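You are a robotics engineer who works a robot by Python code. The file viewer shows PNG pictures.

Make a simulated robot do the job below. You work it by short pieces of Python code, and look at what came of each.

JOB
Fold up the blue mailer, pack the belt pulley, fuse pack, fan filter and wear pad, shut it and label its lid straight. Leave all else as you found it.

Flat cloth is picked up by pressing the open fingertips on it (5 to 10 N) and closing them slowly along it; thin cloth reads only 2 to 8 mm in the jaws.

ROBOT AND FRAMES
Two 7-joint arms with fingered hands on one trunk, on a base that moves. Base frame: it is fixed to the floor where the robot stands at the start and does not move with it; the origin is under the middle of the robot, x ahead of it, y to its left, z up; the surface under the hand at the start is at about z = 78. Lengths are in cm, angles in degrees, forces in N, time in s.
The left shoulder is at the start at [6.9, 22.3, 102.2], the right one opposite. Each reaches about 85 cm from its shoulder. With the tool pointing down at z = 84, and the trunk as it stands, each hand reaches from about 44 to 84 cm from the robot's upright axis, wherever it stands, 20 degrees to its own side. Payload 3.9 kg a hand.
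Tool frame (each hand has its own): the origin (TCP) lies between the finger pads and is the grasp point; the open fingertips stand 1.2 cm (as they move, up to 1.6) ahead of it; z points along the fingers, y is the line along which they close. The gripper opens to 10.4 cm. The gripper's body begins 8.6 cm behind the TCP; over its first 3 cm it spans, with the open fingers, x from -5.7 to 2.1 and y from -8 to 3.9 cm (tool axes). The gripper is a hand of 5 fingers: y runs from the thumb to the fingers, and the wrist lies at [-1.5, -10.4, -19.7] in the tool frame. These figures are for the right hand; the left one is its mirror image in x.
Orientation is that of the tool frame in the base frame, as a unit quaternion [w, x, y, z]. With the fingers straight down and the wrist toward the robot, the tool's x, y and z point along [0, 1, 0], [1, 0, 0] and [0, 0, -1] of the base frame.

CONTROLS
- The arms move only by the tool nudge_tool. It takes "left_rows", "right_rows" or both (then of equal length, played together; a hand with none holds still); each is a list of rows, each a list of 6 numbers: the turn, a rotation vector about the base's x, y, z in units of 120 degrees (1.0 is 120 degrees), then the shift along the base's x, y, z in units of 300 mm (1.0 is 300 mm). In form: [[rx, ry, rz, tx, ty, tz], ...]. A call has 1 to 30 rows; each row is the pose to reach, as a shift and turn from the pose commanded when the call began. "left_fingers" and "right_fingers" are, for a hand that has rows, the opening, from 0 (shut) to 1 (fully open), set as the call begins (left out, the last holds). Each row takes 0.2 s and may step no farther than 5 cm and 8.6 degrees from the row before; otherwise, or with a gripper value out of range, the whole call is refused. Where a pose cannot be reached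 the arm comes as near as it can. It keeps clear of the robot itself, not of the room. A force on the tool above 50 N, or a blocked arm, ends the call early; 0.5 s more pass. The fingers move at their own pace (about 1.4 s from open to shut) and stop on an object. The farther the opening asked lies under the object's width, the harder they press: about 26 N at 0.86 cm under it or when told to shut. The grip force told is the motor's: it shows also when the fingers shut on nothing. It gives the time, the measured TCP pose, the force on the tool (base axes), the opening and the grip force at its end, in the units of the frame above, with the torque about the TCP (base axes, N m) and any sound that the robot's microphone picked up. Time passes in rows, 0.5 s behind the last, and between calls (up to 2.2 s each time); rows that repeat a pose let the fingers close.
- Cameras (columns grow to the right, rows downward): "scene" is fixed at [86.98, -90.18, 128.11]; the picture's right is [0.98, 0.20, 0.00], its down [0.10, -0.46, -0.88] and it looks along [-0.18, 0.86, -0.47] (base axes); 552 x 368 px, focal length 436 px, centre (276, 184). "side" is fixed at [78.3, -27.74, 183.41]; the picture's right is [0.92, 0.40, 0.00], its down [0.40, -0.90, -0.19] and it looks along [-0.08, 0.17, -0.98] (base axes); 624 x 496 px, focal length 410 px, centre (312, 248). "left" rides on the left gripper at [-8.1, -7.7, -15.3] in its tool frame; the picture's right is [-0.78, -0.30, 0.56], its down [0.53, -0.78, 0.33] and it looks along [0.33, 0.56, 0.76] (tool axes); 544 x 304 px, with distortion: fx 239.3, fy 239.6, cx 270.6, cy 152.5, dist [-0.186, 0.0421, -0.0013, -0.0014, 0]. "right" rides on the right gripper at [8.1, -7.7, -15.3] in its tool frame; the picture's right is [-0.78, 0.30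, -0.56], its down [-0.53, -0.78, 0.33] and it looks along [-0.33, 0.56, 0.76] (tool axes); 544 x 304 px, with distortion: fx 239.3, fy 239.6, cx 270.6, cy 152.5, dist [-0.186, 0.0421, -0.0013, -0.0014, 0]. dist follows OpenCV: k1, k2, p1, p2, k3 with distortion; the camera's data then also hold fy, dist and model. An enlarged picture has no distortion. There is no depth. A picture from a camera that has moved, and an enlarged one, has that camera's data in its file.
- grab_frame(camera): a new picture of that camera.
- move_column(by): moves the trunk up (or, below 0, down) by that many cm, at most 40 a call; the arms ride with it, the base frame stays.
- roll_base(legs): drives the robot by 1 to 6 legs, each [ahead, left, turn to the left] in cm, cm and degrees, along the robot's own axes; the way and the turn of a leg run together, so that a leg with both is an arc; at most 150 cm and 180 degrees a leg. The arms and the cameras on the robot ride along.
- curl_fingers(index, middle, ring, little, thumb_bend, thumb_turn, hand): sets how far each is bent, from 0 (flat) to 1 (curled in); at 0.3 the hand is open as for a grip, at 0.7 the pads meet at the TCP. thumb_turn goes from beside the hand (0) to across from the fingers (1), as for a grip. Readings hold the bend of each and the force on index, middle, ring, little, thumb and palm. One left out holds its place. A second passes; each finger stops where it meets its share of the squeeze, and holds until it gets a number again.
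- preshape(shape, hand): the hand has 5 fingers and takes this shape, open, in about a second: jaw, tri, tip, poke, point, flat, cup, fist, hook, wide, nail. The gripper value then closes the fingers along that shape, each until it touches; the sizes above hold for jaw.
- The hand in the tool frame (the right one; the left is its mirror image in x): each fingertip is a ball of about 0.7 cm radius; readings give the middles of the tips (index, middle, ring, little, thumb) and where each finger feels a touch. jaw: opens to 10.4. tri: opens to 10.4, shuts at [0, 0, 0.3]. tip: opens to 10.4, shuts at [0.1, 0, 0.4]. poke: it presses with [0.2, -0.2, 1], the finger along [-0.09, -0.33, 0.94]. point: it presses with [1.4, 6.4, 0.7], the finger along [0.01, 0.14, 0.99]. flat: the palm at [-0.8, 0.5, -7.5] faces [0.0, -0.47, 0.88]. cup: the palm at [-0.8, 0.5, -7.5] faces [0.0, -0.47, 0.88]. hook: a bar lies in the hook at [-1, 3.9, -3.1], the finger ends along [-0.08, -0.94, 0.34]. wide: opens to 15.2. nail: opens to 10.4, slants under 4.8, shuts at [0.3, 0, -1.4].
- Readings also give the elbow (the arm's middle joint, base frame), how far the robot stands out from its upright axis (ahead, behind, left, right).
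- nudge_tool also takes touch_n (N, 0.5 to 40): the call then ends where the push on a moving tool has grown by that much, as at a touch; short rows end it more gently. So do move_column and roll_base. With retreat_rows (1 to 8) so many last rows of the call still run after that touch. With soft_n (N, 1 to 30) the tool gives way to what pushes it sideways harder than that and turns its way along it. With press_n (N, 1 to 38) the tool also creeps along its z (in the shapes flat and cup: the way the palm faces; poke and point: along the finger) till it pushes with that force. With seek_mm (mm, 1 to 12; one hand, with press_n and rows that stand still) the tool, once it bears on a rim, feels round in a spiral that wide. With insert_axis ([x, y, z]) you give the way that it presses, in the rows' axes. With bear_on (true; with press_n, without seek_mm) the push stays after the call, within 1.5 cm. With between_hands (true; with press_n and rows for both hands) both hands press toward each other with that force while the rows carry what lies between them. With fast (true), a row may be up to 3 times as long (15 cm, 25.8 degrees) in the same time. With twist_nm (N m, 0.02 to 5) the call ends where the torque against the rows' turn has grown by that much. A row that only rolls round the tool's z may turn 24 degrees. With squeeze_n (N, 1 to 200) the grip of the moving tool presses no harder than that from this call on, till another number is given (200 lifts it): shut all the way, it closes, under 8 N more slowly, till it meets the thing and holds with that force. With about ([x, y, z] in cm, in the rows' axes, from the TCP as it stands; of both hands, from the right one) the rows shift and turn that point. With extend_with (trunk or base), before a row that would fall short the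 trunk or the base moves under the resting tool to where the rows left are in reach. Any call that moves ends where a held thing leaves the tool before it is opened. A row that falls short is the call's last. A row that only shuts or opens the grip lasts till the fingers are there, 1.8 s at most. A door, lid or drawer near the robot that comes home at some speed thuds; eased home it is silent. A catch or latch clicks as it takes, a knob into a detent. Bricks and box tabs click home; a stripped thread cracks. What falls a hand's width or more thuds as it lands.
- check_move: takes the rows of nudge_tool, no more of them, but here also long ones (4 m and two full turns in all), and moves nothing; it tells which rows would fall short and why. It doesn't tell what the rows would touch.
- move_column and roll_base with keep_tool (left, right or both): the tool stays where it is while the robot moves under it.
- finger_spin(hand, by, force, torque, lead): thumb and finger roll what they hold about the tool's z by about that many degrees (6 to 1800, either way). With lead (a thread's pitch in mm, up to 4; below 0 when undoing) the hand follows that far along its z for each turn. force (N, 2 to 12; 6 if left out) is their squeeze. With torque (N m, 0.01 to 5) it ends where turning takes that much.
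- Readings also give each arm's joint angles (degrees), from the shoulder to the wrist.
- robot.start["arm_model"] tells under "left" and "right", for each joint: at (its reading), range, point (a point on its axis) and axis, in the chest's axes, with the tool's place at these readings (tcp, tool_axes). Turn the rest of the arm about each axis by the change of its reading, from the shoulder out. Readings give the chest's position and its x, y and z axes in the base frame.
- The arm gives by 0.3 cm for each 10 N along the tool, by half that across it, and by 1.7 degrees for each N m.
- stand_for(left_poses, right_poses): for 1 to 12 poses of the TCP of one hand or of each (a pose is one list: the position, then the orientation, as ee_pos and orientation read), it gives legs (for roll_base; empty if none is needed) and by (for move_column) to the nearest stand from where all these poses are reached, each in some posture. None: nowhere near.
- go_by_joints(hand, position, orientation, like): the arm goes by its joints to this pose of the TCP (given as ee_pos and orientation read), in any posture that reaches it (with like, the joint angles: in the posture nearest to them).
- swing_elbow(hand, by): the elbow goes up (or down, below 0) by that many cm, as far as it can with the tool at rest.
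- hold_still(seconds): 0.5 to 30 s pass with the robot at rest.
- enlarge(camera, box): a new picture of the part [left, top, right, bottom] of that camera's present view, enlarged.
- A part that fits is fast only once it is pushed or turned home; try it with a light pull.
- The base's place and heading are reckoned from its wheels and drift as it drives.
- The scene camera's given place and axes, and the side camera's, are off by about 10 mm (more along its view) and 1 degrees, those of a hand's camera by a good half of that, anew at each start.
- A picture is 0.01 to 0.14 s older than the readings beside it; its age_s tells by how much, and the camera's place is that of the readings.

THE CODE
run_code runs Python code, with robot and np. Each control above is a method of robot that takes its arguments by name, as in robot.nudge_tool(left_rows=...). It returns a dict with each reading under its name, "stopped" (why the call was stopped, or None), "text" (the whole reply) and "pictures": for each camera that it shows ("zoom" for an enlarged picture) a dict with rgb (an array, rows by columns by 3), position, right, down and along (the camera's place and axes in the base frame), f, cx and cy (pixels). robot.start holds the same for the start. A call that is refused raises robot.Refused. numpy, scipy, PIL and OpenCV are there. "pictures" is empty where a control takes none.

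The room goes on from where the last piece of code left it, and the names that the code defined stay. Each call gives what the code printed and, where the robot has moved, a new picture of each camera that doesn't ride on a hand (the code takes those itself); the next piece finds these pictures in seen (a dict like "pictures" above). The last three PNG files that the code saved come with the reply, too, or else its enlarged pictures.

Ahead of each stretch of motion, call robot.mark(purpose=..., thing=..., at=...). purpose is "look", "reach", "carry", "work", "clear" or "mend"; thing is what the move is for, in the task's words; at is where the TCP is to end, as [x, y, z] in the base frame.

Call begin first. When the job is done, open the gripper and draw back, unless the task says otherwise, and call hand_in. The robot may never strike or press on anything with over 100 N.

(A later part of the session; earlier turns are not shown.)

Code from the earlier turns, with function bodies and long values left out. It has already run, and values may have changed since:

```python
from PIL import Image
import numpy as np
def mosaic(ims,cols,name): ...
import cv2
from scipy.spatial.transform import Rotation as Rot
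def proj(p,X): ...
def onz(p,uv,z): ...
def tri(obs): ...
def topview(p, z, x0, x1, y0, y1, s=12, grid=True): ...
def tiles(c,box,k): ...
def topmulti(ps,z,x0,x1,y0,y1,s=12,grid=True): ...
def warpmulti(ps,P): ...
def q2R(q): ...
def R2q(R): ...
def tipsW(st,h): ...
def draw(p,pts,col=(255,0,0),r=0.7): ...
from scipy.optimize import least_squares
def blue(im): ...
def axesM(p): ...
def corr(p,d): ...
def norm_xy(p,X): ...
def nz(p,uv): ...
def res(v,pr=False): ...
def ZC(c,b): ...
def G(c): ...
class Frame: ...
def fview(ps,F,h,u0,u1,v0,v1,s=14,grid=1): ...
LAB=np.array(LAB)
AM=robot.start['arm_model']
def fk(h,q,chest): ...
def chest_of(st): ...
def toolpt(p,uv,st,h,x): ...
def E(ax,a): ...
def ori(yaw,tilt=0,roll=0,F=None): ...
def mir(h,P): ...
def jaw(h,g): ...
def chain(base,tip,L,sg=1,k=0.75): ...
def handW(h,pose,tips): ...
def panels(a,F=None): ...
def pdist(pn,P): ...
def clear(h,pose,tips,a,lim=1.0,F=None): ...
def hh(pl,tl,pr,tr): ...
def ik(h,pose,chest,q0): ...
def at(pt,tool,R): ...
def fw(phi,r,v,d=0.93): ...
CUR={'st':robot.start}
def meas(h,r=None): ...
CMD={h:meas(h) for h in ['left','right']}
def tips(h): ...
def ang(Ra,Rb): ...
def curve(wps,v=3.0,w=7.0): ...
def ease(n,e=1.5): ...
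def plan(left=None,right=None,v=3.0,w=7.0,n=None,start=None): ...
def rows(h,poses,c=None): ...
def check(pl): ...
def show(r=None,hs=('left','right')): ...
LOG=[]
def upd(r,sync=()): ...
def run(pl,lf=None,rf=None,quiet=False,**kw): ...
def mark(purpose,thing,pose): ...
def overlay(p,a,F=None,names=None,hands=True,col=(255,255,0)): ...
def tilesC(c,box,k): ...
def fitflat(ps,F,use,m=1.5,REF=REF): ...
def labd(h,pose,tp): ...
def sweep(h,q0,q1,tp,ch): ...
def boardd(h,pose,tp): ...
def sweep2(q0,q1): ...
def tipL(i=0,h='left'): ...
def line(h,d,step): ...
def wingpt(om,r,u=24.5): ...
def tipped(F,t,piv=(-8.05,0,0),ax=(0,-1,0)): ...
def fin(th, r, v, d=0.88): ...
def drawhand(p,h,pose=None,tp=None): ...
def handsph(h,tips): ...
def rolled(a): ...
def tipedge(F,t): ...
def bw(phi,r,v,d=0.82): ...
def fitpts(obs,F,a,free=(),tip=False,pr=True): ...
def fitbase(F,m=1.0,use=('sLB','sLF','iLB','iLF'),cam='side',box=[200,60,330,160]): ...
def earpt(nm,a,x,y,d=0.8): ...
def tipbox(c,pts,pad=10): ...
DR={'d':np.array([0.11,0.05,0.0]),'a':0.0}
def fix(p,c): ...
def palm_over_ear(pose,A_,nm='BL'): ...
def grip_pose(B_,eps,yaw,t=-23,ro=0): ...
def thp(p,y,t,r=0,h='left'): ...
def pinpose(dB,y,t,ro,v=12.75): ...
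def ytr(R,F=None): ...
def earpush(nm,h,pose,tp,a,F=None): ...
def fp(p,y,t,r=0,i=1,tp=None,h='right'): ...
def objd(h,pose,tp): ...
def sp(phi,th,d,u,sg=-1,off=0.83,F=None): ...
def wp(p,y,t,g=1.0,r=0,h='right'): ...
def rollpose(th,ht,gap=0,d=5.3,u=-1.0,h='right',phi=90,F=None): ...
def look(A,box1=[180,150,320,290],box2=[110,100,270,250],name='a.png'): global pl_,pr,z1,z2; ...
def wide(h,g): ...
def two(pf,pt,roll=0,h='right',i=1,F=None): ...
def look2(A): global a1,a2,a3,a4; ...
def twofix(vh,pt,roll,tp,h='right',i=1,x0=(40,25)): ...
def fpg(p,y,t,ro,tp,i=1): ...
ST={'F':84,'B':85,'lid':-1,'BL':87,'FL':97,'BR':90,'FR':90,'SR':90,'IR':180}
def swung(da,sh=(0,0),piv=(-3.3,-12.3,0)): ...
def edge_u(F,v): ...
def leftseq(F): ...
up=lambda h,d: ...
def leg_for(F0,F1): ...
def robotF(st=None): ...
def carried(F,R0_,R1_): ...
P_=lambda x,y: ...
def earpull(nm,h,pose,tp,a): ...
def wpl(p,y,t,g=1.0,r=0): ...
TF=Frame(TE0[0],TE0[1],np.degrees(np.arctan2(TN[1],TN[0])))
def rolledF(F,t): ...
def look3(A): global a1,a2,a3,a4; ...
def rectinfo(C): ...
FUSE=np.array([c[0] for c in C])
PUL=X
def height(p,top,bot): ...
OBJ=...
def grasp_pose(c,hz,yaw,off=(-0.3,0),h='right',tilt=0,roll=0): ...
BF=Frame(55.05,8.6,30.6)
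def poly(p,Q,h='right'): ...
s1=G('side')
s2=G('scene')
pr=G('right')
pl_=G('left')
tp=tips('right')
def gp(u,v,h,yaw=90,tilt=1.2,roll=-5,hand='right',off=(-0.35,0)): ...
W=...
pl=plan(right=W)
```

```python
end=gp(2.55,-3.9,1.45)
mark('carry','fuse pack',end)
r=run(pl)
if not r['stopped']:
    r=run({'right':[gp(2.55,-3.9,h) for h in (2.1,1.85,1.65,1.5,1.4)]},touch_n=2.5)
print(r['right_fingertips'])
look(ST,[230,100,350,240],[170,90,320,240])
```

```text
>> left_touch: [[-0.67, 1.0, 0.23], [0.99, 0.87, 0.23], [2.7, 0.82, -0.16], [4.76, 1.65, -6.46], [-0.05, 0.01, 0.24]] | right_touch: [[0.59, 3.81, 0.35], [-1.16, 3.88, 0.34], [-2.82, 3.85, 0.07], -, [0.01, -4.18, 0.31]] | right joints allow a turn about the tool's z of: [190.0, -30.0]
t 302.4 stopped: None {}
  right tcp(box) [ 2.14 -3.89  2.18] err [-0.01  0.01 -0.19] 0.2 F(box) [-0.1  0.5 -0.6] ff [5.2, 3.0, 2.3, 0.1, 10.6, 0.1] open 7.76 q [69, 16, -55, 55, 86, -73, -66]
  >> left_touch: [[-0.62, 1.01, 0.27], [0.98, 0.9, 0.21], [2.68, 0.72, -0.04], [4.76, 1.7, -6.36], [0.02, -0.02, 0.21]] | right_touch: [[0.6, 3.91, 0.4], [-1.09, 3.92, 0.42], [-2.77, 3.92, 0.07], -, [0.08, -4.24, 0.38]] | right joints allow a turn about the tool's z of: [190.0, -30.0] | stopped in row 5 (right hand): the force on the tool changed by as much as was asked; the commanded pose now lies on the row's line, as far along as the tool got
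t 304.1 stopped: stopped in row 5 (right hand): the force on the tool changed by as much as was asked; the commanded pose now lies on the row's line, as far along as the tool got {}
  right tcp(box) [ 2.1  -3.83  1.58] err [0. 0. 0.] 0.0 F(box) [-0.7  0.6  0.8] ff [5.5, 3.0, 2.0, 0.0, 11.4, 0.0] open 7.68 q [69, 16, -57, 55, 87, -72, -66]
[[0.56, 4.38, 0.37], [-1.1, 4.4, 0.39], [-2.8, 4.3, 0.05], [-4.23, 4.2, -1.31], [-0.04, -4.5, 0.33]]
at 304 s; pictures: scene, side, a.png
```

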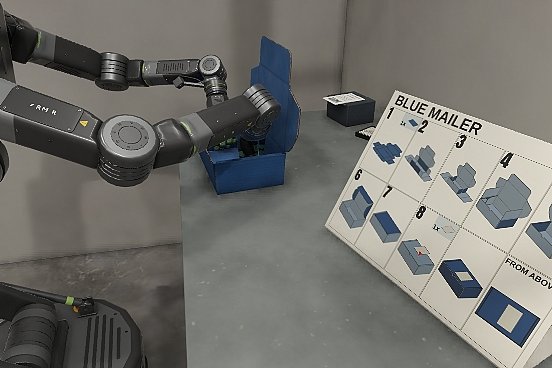

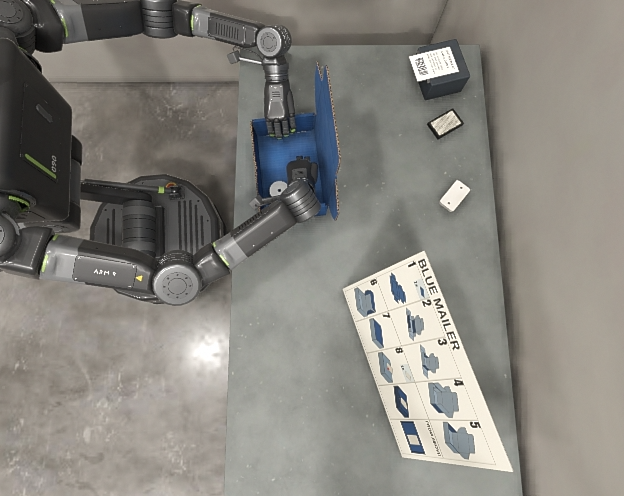

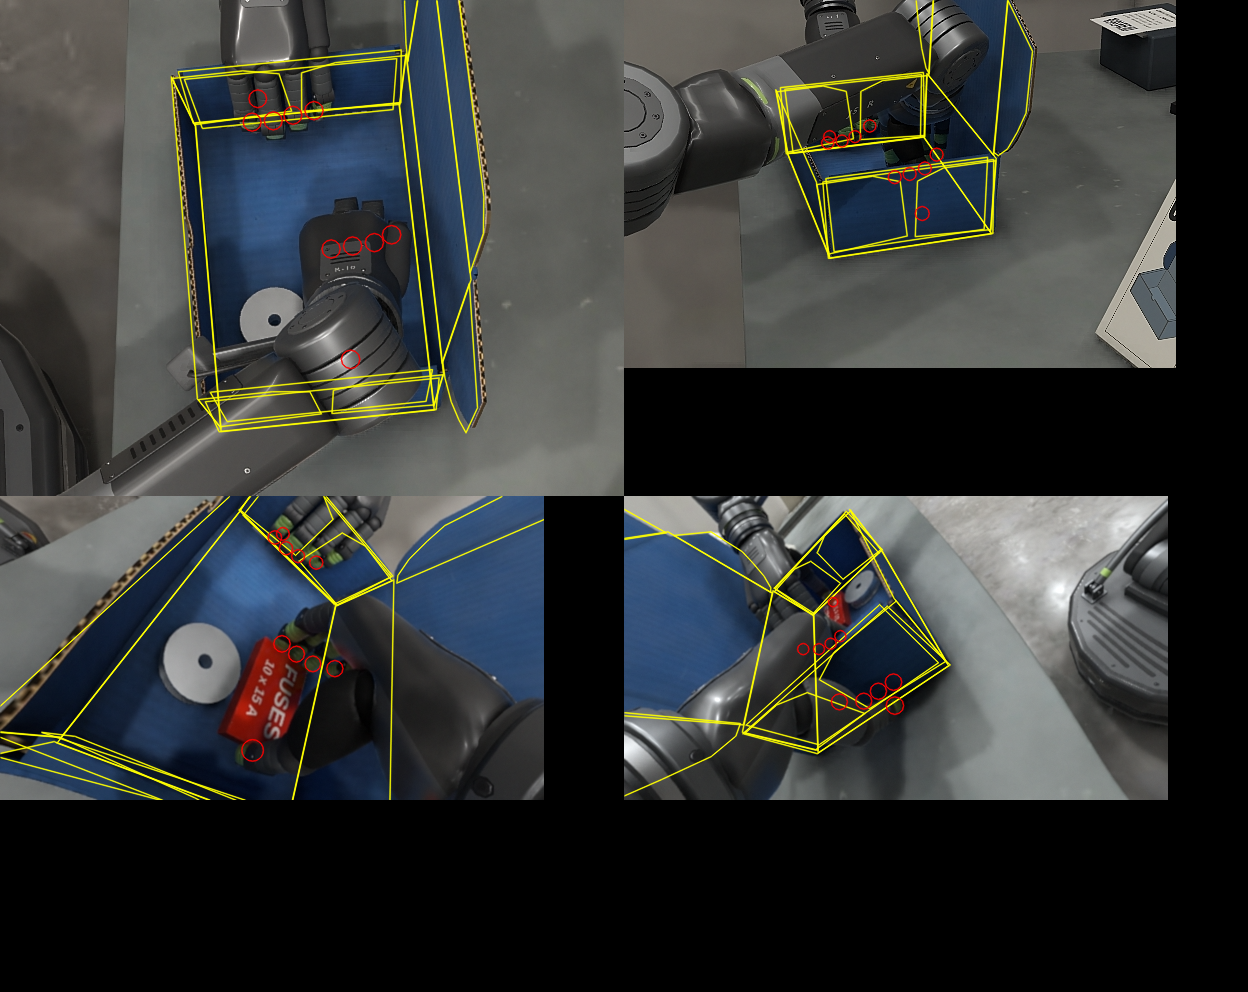

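```python
import ast
seenz=set()
for t in LOG:
    d={}
    for l in t.split('\n'):
        k,_,v=l.partition(': ')
        if k in('robot x, y, heading','chest position','chest axes','trunk travel left (down, up)','stands out'):
            try: d[k]=ast.literal_eval(v)
            except: pass
    if len(d)==5:
        x,y,hd=d['robot x, y, heading']; c=E('z',-hd)@(np.array(d['chest position'])-[x,y,0]); ax=E('z',-hd)@np.array(d['chest axes'])[0]
        key=round(c[2]/1.5)
        if key not in seenz: seenz.add(key); print(c.round(1),'pitch',round(np.degrees(np.arcsin(-ax[2])),1),d['trunk travel left (down, up)'],d['stands out'])
st=CUR['st']
for h in ('left','right'):
    p,R,pts=fk(h,st[h+'_joint angles'],chest_of(st)); print(h,np.array([robotF().l(x) for x in pts]).round(1).tolist(), st[h+'_elbow'], pts[3].round(1))
print(AM['left']['range'])
for nm,c in [('filter',OBJ['filter'][0]),('pad',OBJ['pad'][0]),('lab',LAB.mean(0)),('box',BF.o)]: print(nm,TF.l(c).round(1),BF.l(c).round(1))
r=robot.stand_for(left_poses=[list(np.r_[grasp_pose(OBJ['pad'][0],1.3,-15.7-BF.a,h='left')[0],np.roll(Rot.from_matrix(ori(-15.7-BF.a)).as_quat(),1)])])
print(r['text'])
```

```text
[ -0.    0.4 111.4] pitch 5.6 [-23.0, 16.1] [59.8, 40.2, 49.8, 47.4]
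[1.000e-01 1.000e-01 1.118e+02] pitch 5.2 [-23.2, 15.9] [68.3, 40.3, 47.6, 52.7]
left [[3.4, 15.1, 33.5], [3.4, 22.1, 33.5], [10.5, 26.9, 28.7], [28.4, 36.7, 18.0], [37.9, 34.1, 17.7], [56.5, 25.5, 19.3], [56.3, 21.5, 15.6]] [10.64, 27.0, 95.9] [10.8 26.8 96. ]
right [[3.5, -15.6, 33.5], [3.5, -22.5, 33.5], [12.0, -25.2, 29.3], [32.7, -29.7, 20.4], [41.9, -26.2, 19.9], [59.6, -15.8, 21.5], [59.9, -12.4, 17.2]] [47.39, -28.52, 98.09] [ 47.5 -28.7  98.4]
[[-66.0, 170.0], [-23.0, 147.0], [-147.0, 147.0], [2.0, 144.0], [-164.0, 164.0], [-115.0, 115.0], [-172.0, 172.0]]
filter [58.1 11.2  1.3] [44.3  9.9  1.3]
pad [59.4 -9.8  1.1] [ 43.3 -11.    1.1]
lab [53.6 24.3  7.6] [41.2 23.5  7.6]
box [15.2 -3.5  0. ] [0. 0. 0.]
legs: [[30.0, -7.5, 0.0], [0.0, 0.0, -30.0]]
by: -10.0
at 304 s; pictures: scene, side
```

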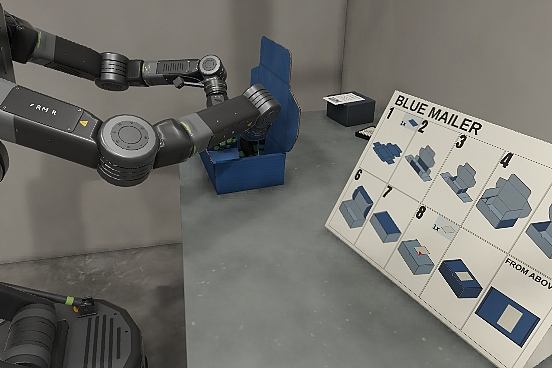

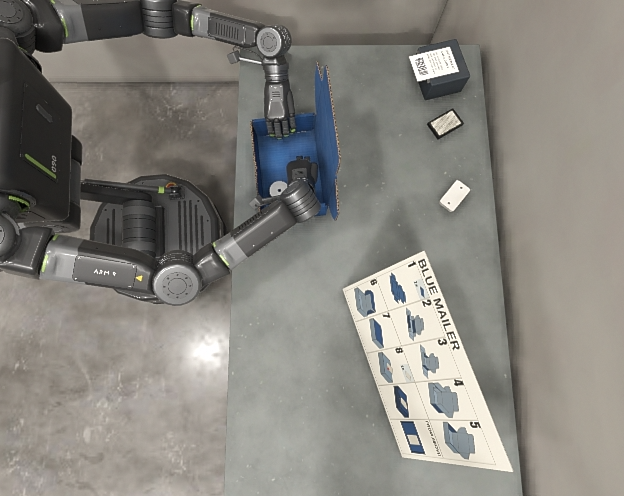

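```python
a1=ZC('side',[0,40,260,330]); a2=ZC('scene',[0,0,240,368]); 
mosaic([a1['rgb'],a2['rgb']],2,'a.png')
s=robot.start
print({k:s[k] for k in s if 'chest' in k or 'stands' in k or 'trunk' in k})
print(a1['rgb'].shape,a2['rgb'].shape)
```

```text
{'trunk travel left (down, up)': [-15.0, 24.1], 'stands out': [59.7, 43.2, 51.3, 46.8], 'chest position': [3.29, 0.02, 102.97], 'chest axes': [[0.9781, -0.0001, -0.2081], [0.0, 1.0, -0.0003], [0.2081, 0.0003, 0.9781]]}
(496, 624, 3) (368, 552, 3)
at 304 s; pictures: a.png
```

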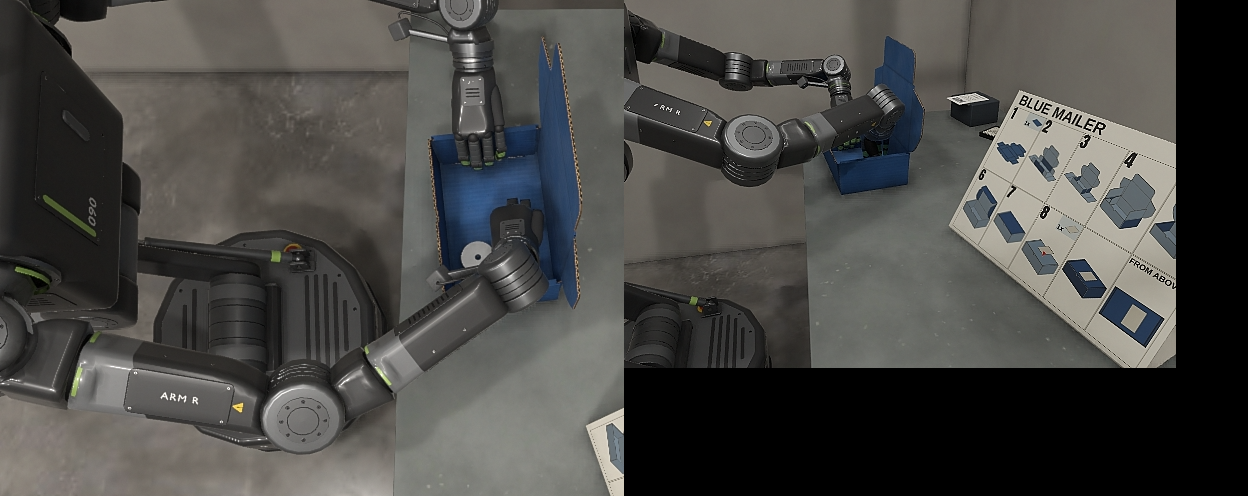

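```python
a1=ZC('side',[0,60,130,250]); Image.fromarray(np.clip((a1['rgb']/255.)**0.6*255,0,255).astype(np.uint8)).resize((1248,992)).save('a.png')
RF=robotF()
# draw a grid of robot-frame reference lines
im=np.ascontiguousarray(np.clip((a1['rgb']/255.)**0.6*255,0,255).astype(np.uint8))
for x,z,c in [(0,75,(255,0,0)),(5,75,(255,128,0)),(10,75,(255,255,0)),(10,95,(0,255,0)),(10,120,(0,255,255))]:
    P=np.array([RF.w([x,y,z-78]) for y in (-12,0,12)]); uv=proj(a1,P)
    cv2.polylines(im,[np.round(uv).astype(np.int32)],False,c,1)
    for q in uv: cv2.circle(im,tuple(np.round(q).astype(int).tolist()),3,c,1)
Image.fromarray(im).resize((1248,992)).save('a.png')
```

```text
at 304 s; pictures: a.png
```

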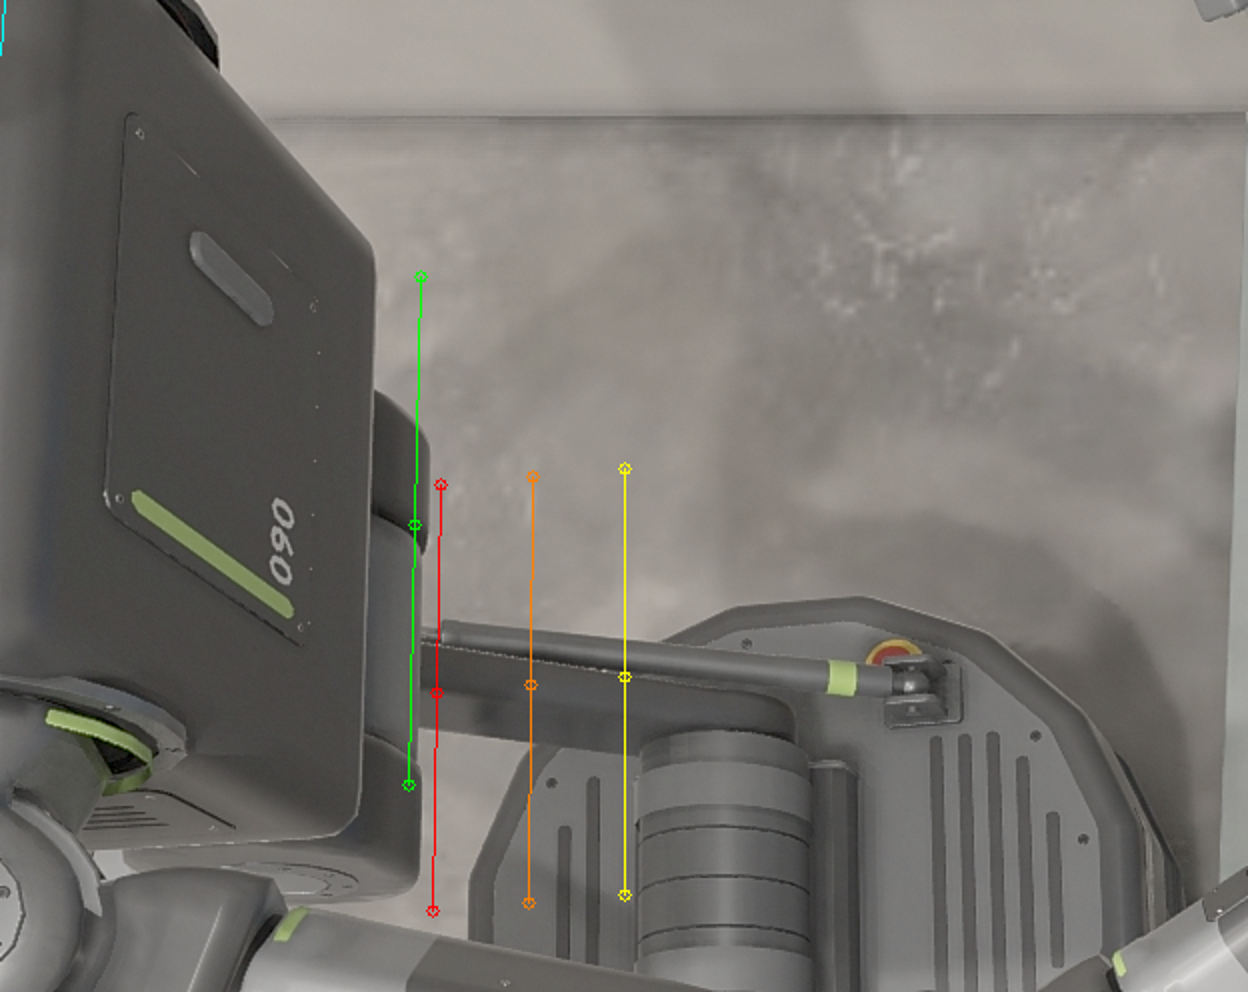

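```python
def parse(t):
    d={}
    for l in t.split('\n'):
        k,_,v=l.partition(': ')
        try: d[k]=ast.literal_eval(v)
        except: pass
    return d
def swivel(h,pts):
    S,El,Wr=pts[1],pts[3],pts[5]; a=(Wr-S)/np.linalg.norm(Wr-S); dn=np.array([0,0,-1.]); dn=dn-a*(dn@a); dn/=np.linalg.norm(dn)
    out=np.cross(a,dn)*(1 if h=='left' else -1); e=El-S
    return np.degrees(np.arctan2(e@out,e@dn))
last={}
for t in LOG[::2]:
    d=parse(t)
    if 'left_joint angles' not in d or 'chest axes' not in d: continue
    RF_=robotF(d); s=''
    for h in('left','right'):
        q=np.array(d[h+'_joint angles'])
        if h in last and np.abs(q-last[h]).max()<12: continue
        last[h]=q; p,R,pts=fk(h,q,chest_of(d))
        print(d['time_s'],h,'wr',RF_.l(pts[5]).round(0),'ytr',ytr(R,RF_).round(0),'sw',round(swivel(h,pts)),'q',q.round().astype(int).tolist())
```

```text
1.6 left wr [35. 19. 45.] ytr [-0.  0.  0.] sw 56 q [77, 39, -41, 124, 57, -115, 59]
1.6 right wr [ 41. -14.  49.] ytr [-0.  0. -0.] sw 78 q [103, 36, -69, 104, -113, 98, -118]
7.8 left wr [48. 25. 21.] ytr [-60.   1.   0.] sw 62 q [54, 41, -51, 94, 74, -65, -23]
7.8 right wr [ 31. -19.  -1.] ytr [65. 75.  0.] sw 65 q [25, 40, -63, 98, -160, -40, -162]
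21.5 right wr [ 40. -15.  17.] ytr [64. 45. -0.] sw 80 q [67, 40, -83, 107, -148, 4, -146]
34.8 right wr [ 38. -14.  18.] ytr [55. 40. -0.] sw 59 q [47, 35, -59, 113, -143, 26, -162]
49.0 left wr [49. 39. 29.] ytr [-44.  -6.  -1.] sw 66 q [59, 54, -45, 88, 81, -75, -22]
49.0 right wr [ 49. -25.  29.] ytr [91. 22.  0.] sw 134 q [127, 34, -147, 97, -160, -42, -112]
62.1 left wr [59. 37. 23.] ytr [-61.  -7.   0.] sw 59 q [67, 36, -48, 55, 81, -77, -53]
62.1 right wr [ 47. -31.  11.] ytr [98. 21. -1.] sw 87 q [58, 50, -76, 85, 131, -58, -92]
73.6 left wr [54. 45.  9.] ytr [-61.  37.   0.] sw 40 q [50, 30, -21, 41, 112, -70, -92]
78.2 left wr [53. 46. 16.] ytr [-80.  12.   0.] sw 57 q [51, 43, -34, 57, 102, -83, -85]
78.2 right wr [ 38. -23.  16.] ytr [103.  16. -14.] sw 86 q [61, 55, -81, 113, 108, -40, -75]
81.8 right wr [ 46. -31.  10.] ytr [98. 22.  0.] sw 87 q [57, 51, -76, 87, 130, -57, -91]
92.6 right wr [ 36. -32.   9.] ytr [ 99.  25. -35.] sw 86 q [38, 60, -63, 104, 132, -38, -127]
98.3 left wr [58. 34. 14.] ytr [-92.  17.  -0.] sw 48 q [57, 28, -37, 49, 99, -86, -89]
98.3 right wr [ 42. -30.   9.] ytr [100.  24.   2.] sw 87 q [52, 53, -75, 92, 131, -56, -91]
103.6 left wr [57. 30. 20.] ytr [-104.   12.    0.] sw 51 q [58, 30, -42, 65, 98, -92, -81]
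118.5 left wr [25. 36. 26.] ytr [-55.  18.  -0.] sw 108 q [18, 99, -34, 138, 105, -16, -29]
121.9 right wr [ 49. -31.  10.] ytr [88. 22.  0.] sw 82 q [58, 45, -72, 77, 128, -55, -86]
138.4 left wr [35. 15. 20.] ytr [-48.  30.  -0.] sw 113 q [101, 37, -125, 120, 165, 33, -70]
155.8 left wr [51. 16. 18.] ytr [-123.   30.   -8.] sw 82 q [73, 30, -83, 80, 140, -75, -84]
171.1 left wr [53. 16. 28.] ytr [-97. -20.   4.] sw 98 q [96, 30, -100, 80, 104, -66, -52]
179.7 right wr [ 52. -42.  24.] ytr [89.  2.  0.] sw 84 q [74, 56, -73, 73, 118, -76, -79]
189.6 right wr [ 49. -23.  23.] ytr [114.  -0.  -0.] sw 82 q [74, 44, -78, 92, 110, -74, -74]
195.7 right wr [ 30. -57.  -0.] ytr [68. 40. -0.] sw 94 q [8, 61, -27, 65, 155, -74, -120]
200.8 right wr [ 47. -33.  18.] ytr [91. 32. -0.] sw 58 q [41, 45, -36, 90, 119, -71, -73]
207.9 right wr [ 28. -26.  19.] ytr [44. 35.  7.] sw 69 q [18, 59, -34, 134, 39, -27, 24]
213.4 right wr [ 45. -29.  22.] ytr [91. 17. -0.] sw 66 q [50, 49, -49, 99, 108, -66, -60]
220.3 right wr [ 45. -24.  23.] ytr [91.  0. -0.] sw 68 q [58, 46, -57, 101, 92, -72, -47]
224.1 right wr [ 45. -28.  19.] ytr [91. 11. -1.] sw 68 q [50, 48, -52, 97, 102, -66, -61]
233.3 left wr [38. 25. 26.] ytr [-66.  -7.   0.] sw 96 q [92, 60, -101, 119, 86, -50, -7]
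248.2 left wr [38. 44. 14.] ytr [-78.  40.   0.] sw 72 q [17, 60, -21, 96, 137, -63, -87]
253.6 right wr [ 47. -20.  23.] ytr [ 89. -10.  -1.] sw 67 q [62, 38, -62, 96, 82, -77, -41]
257.8 left wr [48. 30. 21.] ytr [-92.  15.   0.] sw 63 q [51, 45, -46, 92, 106, -72, -63]
281.0 left wr [56. 26. 19.] ytr [-93.  11.   1.] sw 57 q [61, 29, -51, 65, 100, -77, -72]
281.0 right wr [ 44. -54.  26.] ytr [73. -1.  0.] sw 77 q [51, 70, -42, 77, 110, -82, -74]
290.0 right wr [ 54. -16.  21.] ytr [86.  0. -0.] sw 60 q [64, 25, -58, 76, 85, -71, -47]
295.1 right wr [ 58. -39.  26.] ytr [78. -0. -5.] sw 59 q [70, 38, -48, 56, 92, -81, -72]
304.1 right wr [ 60. -16.  21.] ytr [91.  1. -5.] sw 57 q [69, 16, -57, 55, 87, -72, -66]
at 304 s; pictures: none, as the robot has not moved
```

```python
def chest_at(RF_,z):
    x=np.interp(z,[95,103,111.5,120,127],[7,3.3,0.05,-2,-2.5]); p=np.interp(z,[95,103,111.5,120,127],[18,12,5.4,0,-3])
    return RF_.w([x,0,z-78]),RF_.R@E('y',p)
def iks(h,pose,chest,q0,sw):
    lo,hi=np.array(AM[h]['range']).T; q0=np.clip(q0,lo+.01,hi-.01)
    def f(q):
        p,R,pts=fk(h,q,chest); return np.r_[p-pose[0],Rot.from_matrix(R@pose[1].T).as_rotvec()*20,(swivel(h,pts)-sw)*0.01]
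    s=least_squares(f,q0,bounds=(lo,hi),max_nfev=60); return s.x,np.linalg.norm(s.fun[:6]),fk(h,s.x,chest)[2]
def armsph(pts):
    P=[pts[1]*(1-t)+pts[3]*t for t in np.linspace(0,1,12)]+[pts[3]*(1-t)+pts[5]*t for t in np.linspace(0,1,12)]
    r=np.r_[np.full(10,5.3),6.3,6.3,6.3,6.0,np.full(9,4.8),5.5]; return np.array(P),r
def armclear(pts,A,F=None):
    P,r=armsph(pts); return min((round(float((pdist(pn,P)-r).min()),1),nm) for nm,pn in panels(A,F).items())
def RFt(x,y,th): o=TF.w([x,y,0]); return Frame(o[0],o[1],TF.a+th)
gpad=grasp_pose(OBJ['pad'][0],1.3,-15.7-BF.a,h='left'); gfil=grasp_pose(OBJ['filter'][0],1.3,-34.7-BF.a,h='left')
put=gp(1,5.3,1.6,-90,0,0,'left'); puthi=gp(0,7,13,-90,0,0,'left')
q0=np.array([61,29,-51,66,99,-77,-72.])
for (x,y,th) in [(-14,4,-30),(-14,4,-20),(-17,6,-35),(-12,2,-20),(-18,9,-40),(-20,11,-45)]:
  for z in (111.5,118):
    RF_=RFt(x,y,th); ch=chest_at(RF_,z); s=f'{x,y,th} z{z} leg {np.hypot(x-3,y-33):.0f}'
    print(s)
    for nm,ps in [('pad',gpad),('fil',gfil),('put',put),('hi',puthi)]:
        o=''
        for sw in (60,110):
            q,e,pts=iks('left',ps,ch,q0,sw); o+=f' | sw{sw} e{e:.1f} d{np.linalg.norm(pts[5]-pts[1]):.0f} q{q.round().astype(int).tolist()} {armclear(pts,ST)}'
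        print('   ',nm,o)
```

```text
(-14, 4, -30) z111.5 leg 34
    pad  | sw60 e0.0 d58 q[69, 27, -55, 53, 52, -56, 10] (-0.2, 'WL') | sw110 e0.0 d58 q[92, 29, -112, 53, 89, -34, 20] (6.0, 'tuck')
    fil  | sw60 e0.0 d55 q[50, 51, -33, 67, 77, -63, -32] (10.0, 'WL') | sw110 e0.0 d55 q[94, 59, -112, 67, 123, -36, -38] (13.6, 'WL')
    put  | sw60 e1.6 d23 q[14, 52, -34, 144, 48, -72, 7] (-0.2, 'WL') | sw110 e1.6 d23 q[101, 60, -132, 144, 31, -38, 54] (-1.2, 'WL')
    hi  | sw60 e5.0 d23 q[43, 53, -31, 144, 81, -87, 17] (-0.6, 'tuck') | sw110 e5.0 d23 q[139, 60, -139, 144, 92, -35, 21] (-0.6, 'tuck')
(-14, 4, -30) z118 leg 34
    pad  | sw60 e0.0 d61 q[64, 19, -56, 34, 56, -44, 0] (1.1, 'WL') | sw110 e0.0 d61 q[78, 21, -109, 34, 100, -30, 5] (2.5, 'tuck')
    fil  | sw60 e0.0 d58 q[46, 45, -36, 54, 78, -56, -41] (9.9, 'WL') | sw110 e0.0 d58 q[77, 52, -104, 54, 129, -34, -49] (15.5, 'WL')
    put  | sw60 e0.0 d27 q[3, 51, -39, 137, 36, -62, 5] (1.8, 'WL') | sw110 e0.0 d27 q[82, 57, -129, 137, 12, -40, 62] (0.8, 'WL')
    hi  | sw60 e3.2 d23 q[18, 53, -29, 144, 63, -78, 8] (1.4, 'tuck') | sw110 e3.2 d23 q[112, 62, -135, 144, 56, -34, 38] (1.4, 'tuck')
(-14, 4, -20) z111.5 leg 34
    pad  | sw60 e0.0 d62 q[77, 7, -61, 29, 60, -50, -2] (-2.0, 'WL') | sw110 e0.0 d62 q[89, 8, -111, 29, 107, -37, 0] (1.1, 'tuck')
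    fil  | sw60 e0.0 d58 q[65, 37, -48, 54, 79, -62, -37] (9.9, 'WL') | sw110 e0.0 d58 q[92, 41, -111, 54, 128, -39, -44] (13.5, 'WL')
    put  | sw60 e0.0 d25 q[32, 48, -53, 141, 47, -72, 10] (1.8, 'WL') | sw110 e0.0 d25 q[101, 47, -129, 141, 31, -39, 56] (1.0, 'WL')
    hi  | sw60 e2.4 d23 q[53, 46, -44, 144, 75, -86, 18] (2.6, 'tuck') | sw110 e2.4 d23 q[126, 51, -124, 144, 80, -37, 30] (2.6, 'tuck')
(-14, 4, -20) z118 leg 34
    pad  | sw60 e1.6 d63 q[70, -4, -22, 7, 32, -38, -20] (-4.0, 'tuck') | sw110 e1.6 d63 q[70, -3, -27, 7, 37, -38, -20] (-4.0, 'tuck')
    fil  | sw60 e0.0 d61 q[61, 29, -50, 36, 84, -55, -50] (8.3, 'WL') | sw110 e0.0 d61 q[77, 32, -107, 36, 137, -40, -57] (12.0, 'WL')
    put  | sw60 e0.0 d30 q[22, 47, -55, 131, 41, -62, 3] (1.8, 'WL') | sw110 e0.0 d30 q[86, 45, -129, 131, 21, -35, 57] (1.3, 'WL')
    hi  | sw60 e0.6 d23 q[33, 48, -47, 144, 58, -78, 11] (5.0, 'tuck') | sw110 e0.6 d23 q[107, 51, -127, 144, 49, -37, 46] (5.0, 'tuck')
(-17, 6, -35) z111.5 leg 34
    pad  | sw60 e0.0 d60 q[71, 28, -54, 45, 55, -53, 5] (-1.3, 'WL') | sw110 e0.0 d60 q[91, 31, -110, 45, 96, -35, 12] (4.1, 'tuck')
    fil  | sw60 e0.0 d56 q[50, 53, -31, 61, 78, -63, -34] (10.1, 'WL') | sw110 e0.0 d56 q[90, 61, -107, 61, 123, -38, -40] (13.5, 'WL')
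    put  | sw60 e0.5 d23 q[9, 53, -26, 144, 47, -72, 9] (1.1, 'WL') | sw110 e0.5 d23 q[103, 64, -133, 144, 29, -39, 55] (0.2, 'WL')
    hi  | sw60 e3.9 d23 q[37, 56, -23, 144, 79, -86, 17] (0.7, 'tuck') | sw110 e3.9 d23 q[145, 64, -146, 144, 88, -35, 23] (0.7, 'tuck')
(-17, 6, -35) z118 leg 34
    pad  | sw60 e0.0 d63 q[70, 15, -56, 14, 66, -40, -13] (-2.7, 'tuck') | sw110 e0.0 d63 q[75, 16, -107, 14, 116, -34, -14] (-2.3, 'tuck')
    fil  | sw60 e0.0 d59 q[48, 46, -35, 47, 81, -56, -44] (9.3, 'WL') | sw110 e0.0 d59 q[75, 53, -102, 47, 132, -36, -52] (14.2, 'WL')
    put  | sw60 e0.0 d28 q[0, 50, -32, 135, 39, -62, 4] (1.8, 'WL') | sw110 e0.0 d28 q[82, 61, -127, 135, 16, -38, 60] (1.1, 'WL')
    hi  | sw60 e2.1 d23 q[13, 54, -22, 144, 61, -78, 9] (2.9, 'tuck') | sw110 e2.1 d23 q[116, 66, -139, 144, 53, -35, 41] (2.9, 'tuck')
(-12, 2, -20) z111.5 leg 34
    pad  | sw60 e0.0 d59 q[72, 16, -60, 47, 54, -54, 6] (-1.1, 'WL') | sw110 e0.0 d59 q[92, 17, -112, 47, 95, -35, 14] (4.5, 'tuck')
    fil  | sw60 e0.0 d56 q[60, 42, -44, 62, 78, -63, -34] (9.9, 'WL') | sw110 e0.0 d56 q[93, 47, -112, 62, 125, -37, -41] (13.5, 'WL')
    put  | sw60 e0.8 d23 q[26, 50, -48, 144, 48, -72, 8] (0.7, 'WL') | sw110 e0.8 d23 q[100, 51, -130, 144, 30, -39, 54] (-0.1, 'WL')
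    hi  | sw60 e4.2 d23 q[51, 48, -41, 144, 80, -86, 16] (0.4, 'tuck') | sw110 e4.2 d23 q[129, 53, -128, 144, 90, -35, 21] (0.4, 'tuck')
(-12, 2, -20) z118 leg 34
    pad  | sw60 e0.0 d63 q[68, 5, -61, 22, 63, -42, -9] (-1.1, 'tuck') | sw110 e0.0 d63 q[77, 6, -111, 22, 111, -32, -8] (-0.5, 'tuck')
    fil  | sw60 e0.0 d59 q[55, 35, -46, 48, 81, -56, -45] (9.0, 'WL') | sw110 e0.0 d59 q[78, 40, -107, 48, 132, -36, -53] (14.0, 'WL')
    put  | sw60 e0.0 d28 q[15, 49, -52, 136, 39, -62, 2] (1.8, 'WL') | sw110 e0.0 d28 q[84, 48, -131, 136, 16, -37, 58] (1.1, 'WL')
    hi  | sw60 e2.4 d23 q[29, 50, -42, 144, 63, -78, 7] (2.5, 'tuck') | sw110 e2.4 d23 q[108, 54, -129, 144, 56, -34, 37] (2.5, 'tuck')
(-18, 9, -40) z111.5 leg 32
    pad  | sw60 e0.0 d60 q[71, 30, -52, 43, 54, -53, 6] (-0.8, 'WL') | sw110 e0.0 d60 q[90, 33, -110, 43, 96, -35, 13] (4.4, 'tuck')
    fil  | sw60 e0.0 d56 q[46, 55, -26, 62, 77, -62, -32] (11.0, 'WL') | sw110 e0.0 d56 q[86, 66, -100, 62, 117, -39, -36] (14.1, 'WL')
    put  | sw60 e0.2 d23 q[9, 53, -26, 144, 43, -72, 14] (1.6, 'WL') | sw110 e0.2 d23 q[104, 65, -134, 144, 27, -42, 61] (0.4, 'WL')
    hi  | sw60 e3.6 d23 q[37, 57, -23, 144, 76, -87, 21] (1.2, 'tuck') | sw110 e3.6 d23 q[146, 64, -147, 144, 82, -37, 32] (1.2, 'tuck')
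(-18, 9, -40) z118 leg 32
    pad  | sw60 e0.2 d63 q[71, 16, -44, 7, 59, -39, -17] (-3.4, 'tuck') | sw110 e0.2 d63 q[72, 16, -69, 7, 82, -37, -16] (-3.4, 'tuck')
    fil  | sw60 e0.0 d59 q[44, 49, -30, 49, 79, -55, -42] (10.4, 'WL') | sw110 e0.0 d59 q[73, 57, -100, 49, 130, -35, -49] (15.2, 'WL')
    put  | sw60 e0.0 d28 q[1, 50, -31, 134, 36, -62, 8] (1.8, 'WL') | sw110 e0.0 d28 q[82, 61, -127, 134, 15, -39, 64] (0.8, 'WL')
    hi  | sw60 e1.8 d23 q[14, 54, -22, 144, 57, -79, 14] (3.4, 'tuck') | sw110 e1.8 d23 q[116, 66, -139, 144, 49, -37, 49] (3.4, 'tuck')
(-20, 11, -45) z111.5 leg 32
    pad  | sw60 e0.0 d61 q[72, 33, -51, 37, 56, -51, 3] (-1.4, 'WL') | sw110 e0.0 d61 q[89, 35, -109, 37, 100, -36, 8] (3.2, 'tuck')
    fil  | sw60 e0.0 d57 q[44, 58, -22, 59, 77, -62, -33] (11.0, 'WL') | sw110 e0.0 d57 q[80, 69, -91, 59, 115, -41, -36] (13.9, 'WL')
    put  | sw60 e0.0 d24 q[4, 53, -18, 143, 44, -72, 13] (1.8, 'WL') | sw110 e0.0 d24 q[106, 69, -135, 143, 28, -42, 60] (0.7, 'WL')
    hi  | sw60 e3.0 d23 q[30, 59, -15, 144, 75, -87, 21] (1.9, 'tuck') | sw110 e3.0 d23 q[147, 72, -147, 144, 80, -43, 32] (1.9, 'tuck')
(-20, 11, -45) z118 leg 32
    pad  | sw60 e0.8 d63 q[69, 19, -25, 7, 42, -38, -17] (-3.5, 'tuck') | sw110 e0.8 d63 q[70, 20, -43, 7, 58, -37, -16] (-3.5, 'tuck')
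    fil  | sw60 e0.0 d60 q[43, 51, -27, 45, 80, -55, -43] (10.1, 'WL') | sw110 e0.0 d60 q[71, 60, -97, 45, 132, -36, -51] (14.6, 'WL')
    put  | sw60 e0.0 d29 q[-3, 50, -24, 133, 37, -62, 8] (1.8, 'WL') | sw110 e0.0 d29 q[81, 66, -124, 133, 17, -38, 63] (0.9, 'WL')
    hi  | sw60 e1.2 d23 q[8, 55, -15, 144, 56, -78, 15] (4.2, 'tuck') | sw110 e1.2 d23 q[122, 70, -145, 144, 47, -38, 51] (4.2, 'tuck')
at 304 s; pictures: none, as the robot has not moved
```

```python
R0_=robotF(); P1=RFt(-16,1.5,-25); Wst=RFt(-26,-3,3)
def rel(pose,Fa,Fb): return (Fb.w(Fa.l(pose[0])),Fb.R@Fa.R.T@pose[1])
for h in('left','right'): CMD[h]=meas(h)
hov=grasp_pose(OBJ['filter'][0],12.5,-34.7-BF.a,h='left'); Lend=rel(hov,P1,R0_)
Rend=(R0_.w([37,-31,17]),ori(60,0,0,R0_))
print(BF.l(Lend[0]),ytr(Lend[1]),BF.l(Rend[0]))
L0,Rr0=CMD['left'],CMD['right']
WL_=[(L0[0]+[0,0,1.0],L0[1],0.7),(L0[0]+BF.R@[0,0.2,6],L0[1],2.5),(L0[0]+BF.R@[0.3,2.0,11.5],ori(-86,8,0)),(BF.w([1,29,13.5]),ori(-58,3,0)),Lend]
WR_=[(Rr0[0]+[0,0,1.0],Rr0[1],0.7),(Rr0[0]+BF.R@[-0.4,0.1,6],Rr0[1],2.5),(Rr0[0]+BF.R@[-1.8,-0.8,11.5],ori(88,1,-4)),(BF.w([-5,-17,15.5]),ori(76,0,0)),Rend]
pl=plan(left=WL_,right=WR_)
for a,b in zip(pl['left'],pl['right']):
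    print(BF.l(a[0]).round(1),clear('left',a,wide('left',0.4),ST,1.2),'|',BF.l(b[0]).round(1),clear('right',b,wide('right',0.6),ST,1.2))
check(pl)
leg,p1,t_=leg_for(R0_,P1); print(leg)
def ride(leg,F0,s):
    a=np.radians(leg[2])*s; d=np.array(leg[:2])*s
    V=np.array([[np.sin(a),np.cos(a)-1],[1-np.cos(a),np.sin(a)]])/a if abs(a)>1e-6 else np.eye(2)
    o=F0.w(np.r_[V@d,0]); return Frame(o[0],o[1],F0.a+leg[2]*s)
for s in np.linspace(0,1,7):
    Fs=ride(leg,R0_,s); a=rel(Lend,R0_,Fs); b=rel(Rend,R0_,Fs)
    print(TF.l(Fs.o).round(1),TF.l(a[0]).round(1),clear('left',a,wide('left',0.5),ST,6),labd('left',a,wide('left',0.5)),TF.l(b[0]).round(1),clear('right',b,wide('right',0.6),ST,6),boardd('right',b,wide('right',0.6)))
```

```text
[ 5.71526266 40.85929631 12.5       ] [-34.8  -0.    0. ] [-21.19492025 -29.61816606  17.        ]
[-2.9 13.   1.5] {'base': ('middle3', 0.41), 'FL': ('index1', 0.38), 'BL': ('little1', 0.56), 'SL': ('little1', 0.24), 'IL': ('little1', -0.26), 'table': ('thumb3', -0.58)} | [ 2.1 -3.8  1.7] {'base': ('thumb3', 0.28), 'table': ('thumb3', 0.54)}
[-2.9 13.   2.1] {'base': ('middle3', 1.06), 'FL': ('index1', 0.57), 'BL': ('little1', 0.96), 'SL': ('little1', 0.61), 'IL': ('little1', 0.11), 'table': ('thumb3', 0.08)} | [ 2.1 -3.8  2.5] {'base': ('thumb3', 1.11)}
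[-2.9 13.1  3.4] {'FL': ('index1', 1.08), 'IL': ('index1', 0.67)} | [ 2.  -3.8  4.4] {}
[-2.9 13.2  5.8] {} | [ 1.7 -3.7  7.4] {}
[-2.9 13.4  8.4] {} | [ 1.1 -3.9 10.6] {}
[-2.8 14.1 11.5] {} | [ 0.3 -4.6 13.1] {}
[-2.6 15.2 12.9] {} | [-0.5 -6.4 13.9] {}
[-2.2 16.9 13.1] {} | [-1.5 -9.2 14.5] {}
[-1.7 19.4 13.3] {} | [ -2.8 -12.4  15. ] {}
[-1.  22.2 13.4] {} | [ -4.2 -15.6  15.3] {}
[-0.2 25.2 13.5] {} | [ -5.7 -18.2  15.7] {}
[ 0.7 28.  13.5] {} | [ -7.5 -20.5  16. ] {}
[ 1.5 30.4 13.5] {} | [ -9.6 -22.5  16.3] {}
[ 2.4 32.9 13.4] {} | [-11.9 -24.4  16.5] {}
[ 3.3 35.3 13.2] {} | [-14.4 -26.2  16.7] {}
[ 4.3 37.7 12.9] {} | [-17.2 -27.7  16.9] {}
[ 5.4 40.1 12.6] {} | [-20.2 -29.2  17. ] {}
[ 5.7 40.9 12.5] {} | [-21.2 -29.6  17. ] {}
check: every row is in reach
left fingertips at the last pose, as now bent (base frame): [[40.5, 46.0, 90.0], [40.6, 47.7, 90.1], [40.6, 49.3, 90.4], [41.2, 51.0, 91.7], [38.6, 46.7, 90.3]]
right fingertips at the last pose, as now bent (base frame): [[51.4, -23.3, 94.6], [53.1, -23.3, 94.6], [54.8, -23.3, 95.0], [56.2, -23.5, 96.3], [51.9, -32.3, 94.7]]
[ 24.72833634  13.96531729 -30.46064191]
[-42.4  -8.    0. ] [16.4 37.7 12.5] {} 27.0 [ -2.6 -35.3  17. ] {} 30.6
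[-38.4  -5.4   0. ] [24.2 34.8 12.5] {} 18.8 [ -1.2 -36.2  17. ] {} 29.1
[-34.2  -3.3   0. ] [31.7 31.3 12.5] {} 11.1 [  0.1 -37.2  17. ] {} 27.7
[-29.8  -1.5   0. ] [38.9 27.1 12.5] {} 4.9 [  1.4 -38.3  17. ] {} 26.6
[-25.3  -0.1   0. ] [45.7 22.3 12.5] {} 3.7 [  2.5 -39.5  17. ] {} 25.8
[-20.7   0.9   0. ] [52.  16.9 12.5] {} 3.7 [  3.5 -40.8  17. ] {} 25.1
[-16.    1.5   0. ] [57.9 11.  12.5] {} 6.6 [  4.4 -42.2  17. ] {} 24.7
at 304 s; pictures: scene, side
```

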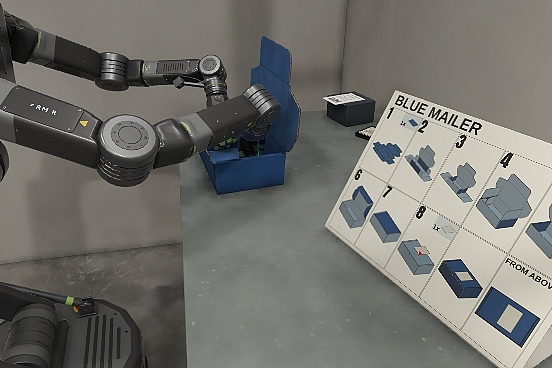

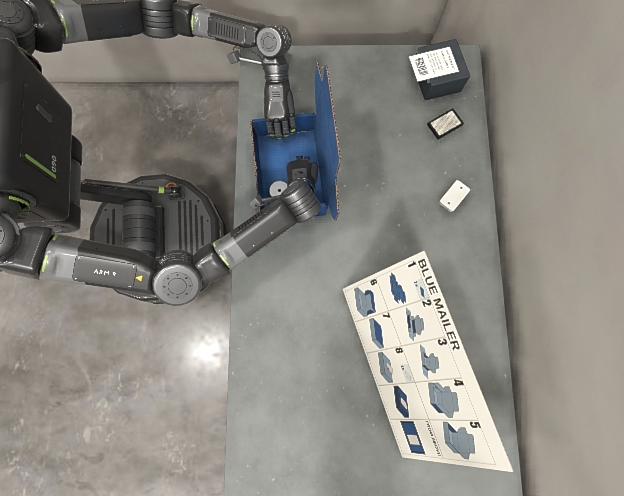

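```python
hov=grasp_pose(OBJ['filter'][0],13.3,-34.7-BF.a,h='left'); Lend=rel(hov,P1,R0_); WL_[-1]=Lend
pl=plan(left=WL_,right=WR_)
mark('clear','fuse pack',Rend)
r=run(pl,lf=0.3,rf=0.6)
look(ST,[230,50,370,240],[170,20,330,210])
```

```text
>> left joints allow a turn about the tool's z of: [30.0, -140.0] | right joints allow a turn about the tool's z of: [100.0, -170.0]
t 309.2 stopped: None {}
  left tcp(box) [ 5.91 40.97 13.22] err [ 0.19  0.11 -0.08] 0.3 F(box) [-0.6 -0.  -0.6] ff [0.1, 0.1, 0.0, 0.1, 0.0, 0.0] open 4.65 q [75, 48, -48, 57, 84, -73, -34]
  right tcp(box) [-21.24 -29.69  17.05] err [-0.05 -0.07  0.05] 0.2 F(box) [ 0.2  0.5 -0.1] ff [0.0, 0.0, 0.0, 0.1, 0.1, 0.0] open 9.19 q [50, 88, -37, 120, 111, -65, -31]
at 309 s; pictures: scene, side, a.png
```

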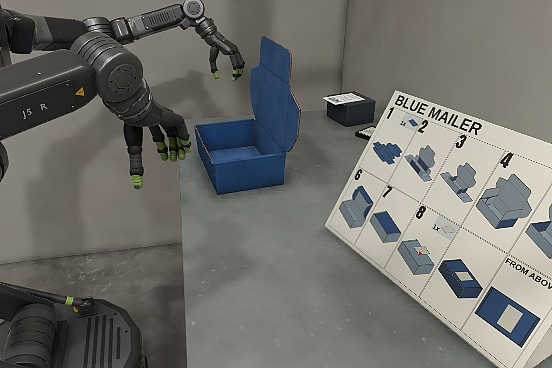

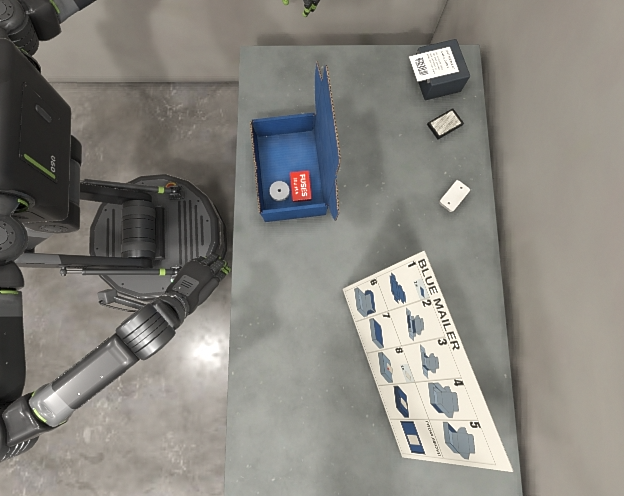

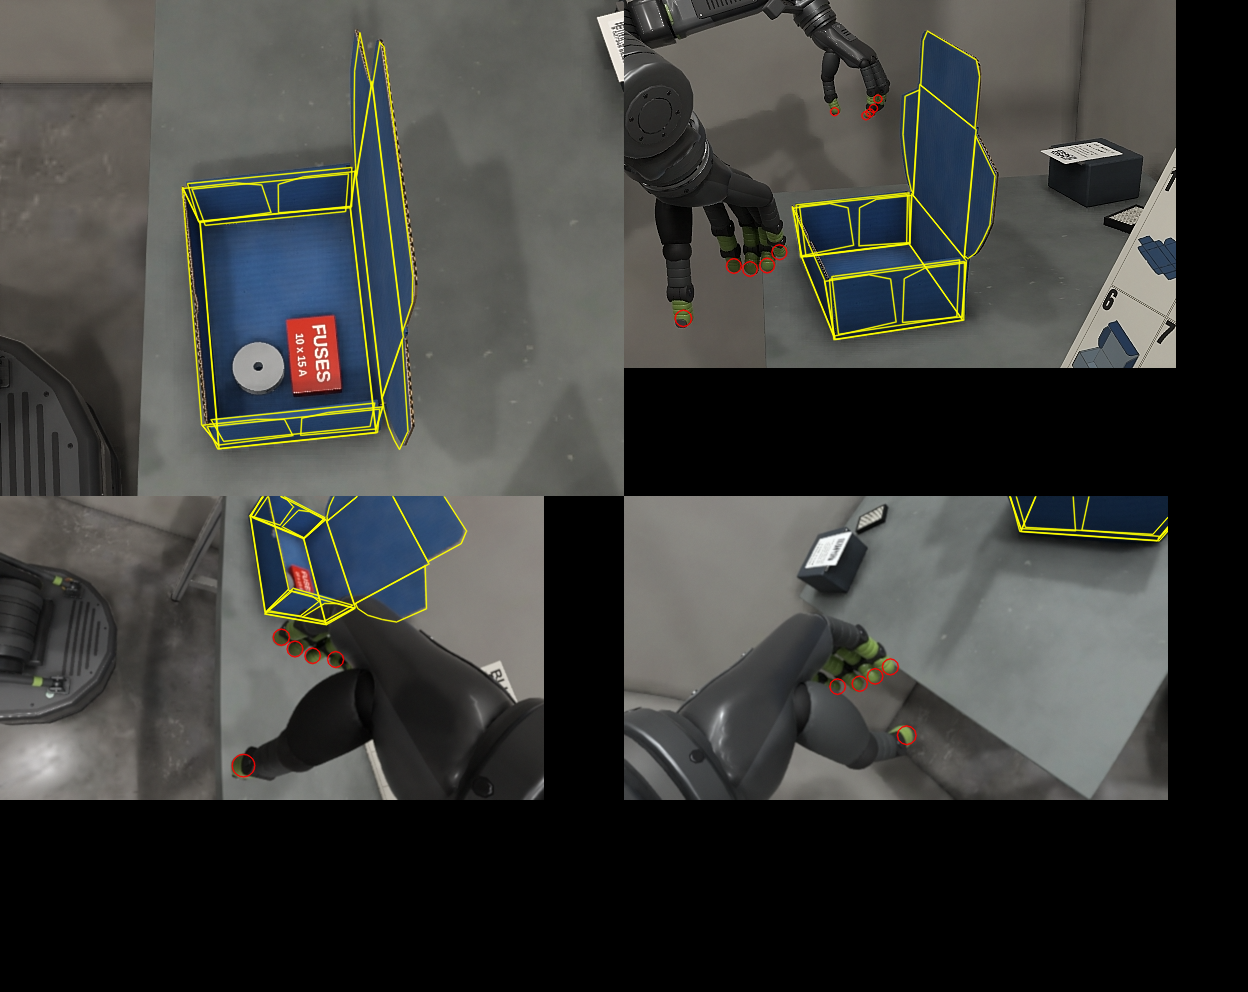

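```python
a1=ZC('right',[120,0,260,130]); Image.fromarray(np.clip((a1['rgb']/255.)**0.6*255,0,255).astype(np.uint8)).resize((1088,608)).save('a.png')
print(TF.l(onz(pr,[175,105],0)))
a2=ZC('side',[400,85,490,225]); a3=ZC('side',[420,100,475,146]); a4=ZC('side',[428,174,483,220]); mosaic([a3['rgb'],a4['rgb']],2,'b.png')
```

```text
[  5.65332573  30.04359063 -78.        ]
at 309 s; pictures: a.png, b.png
```

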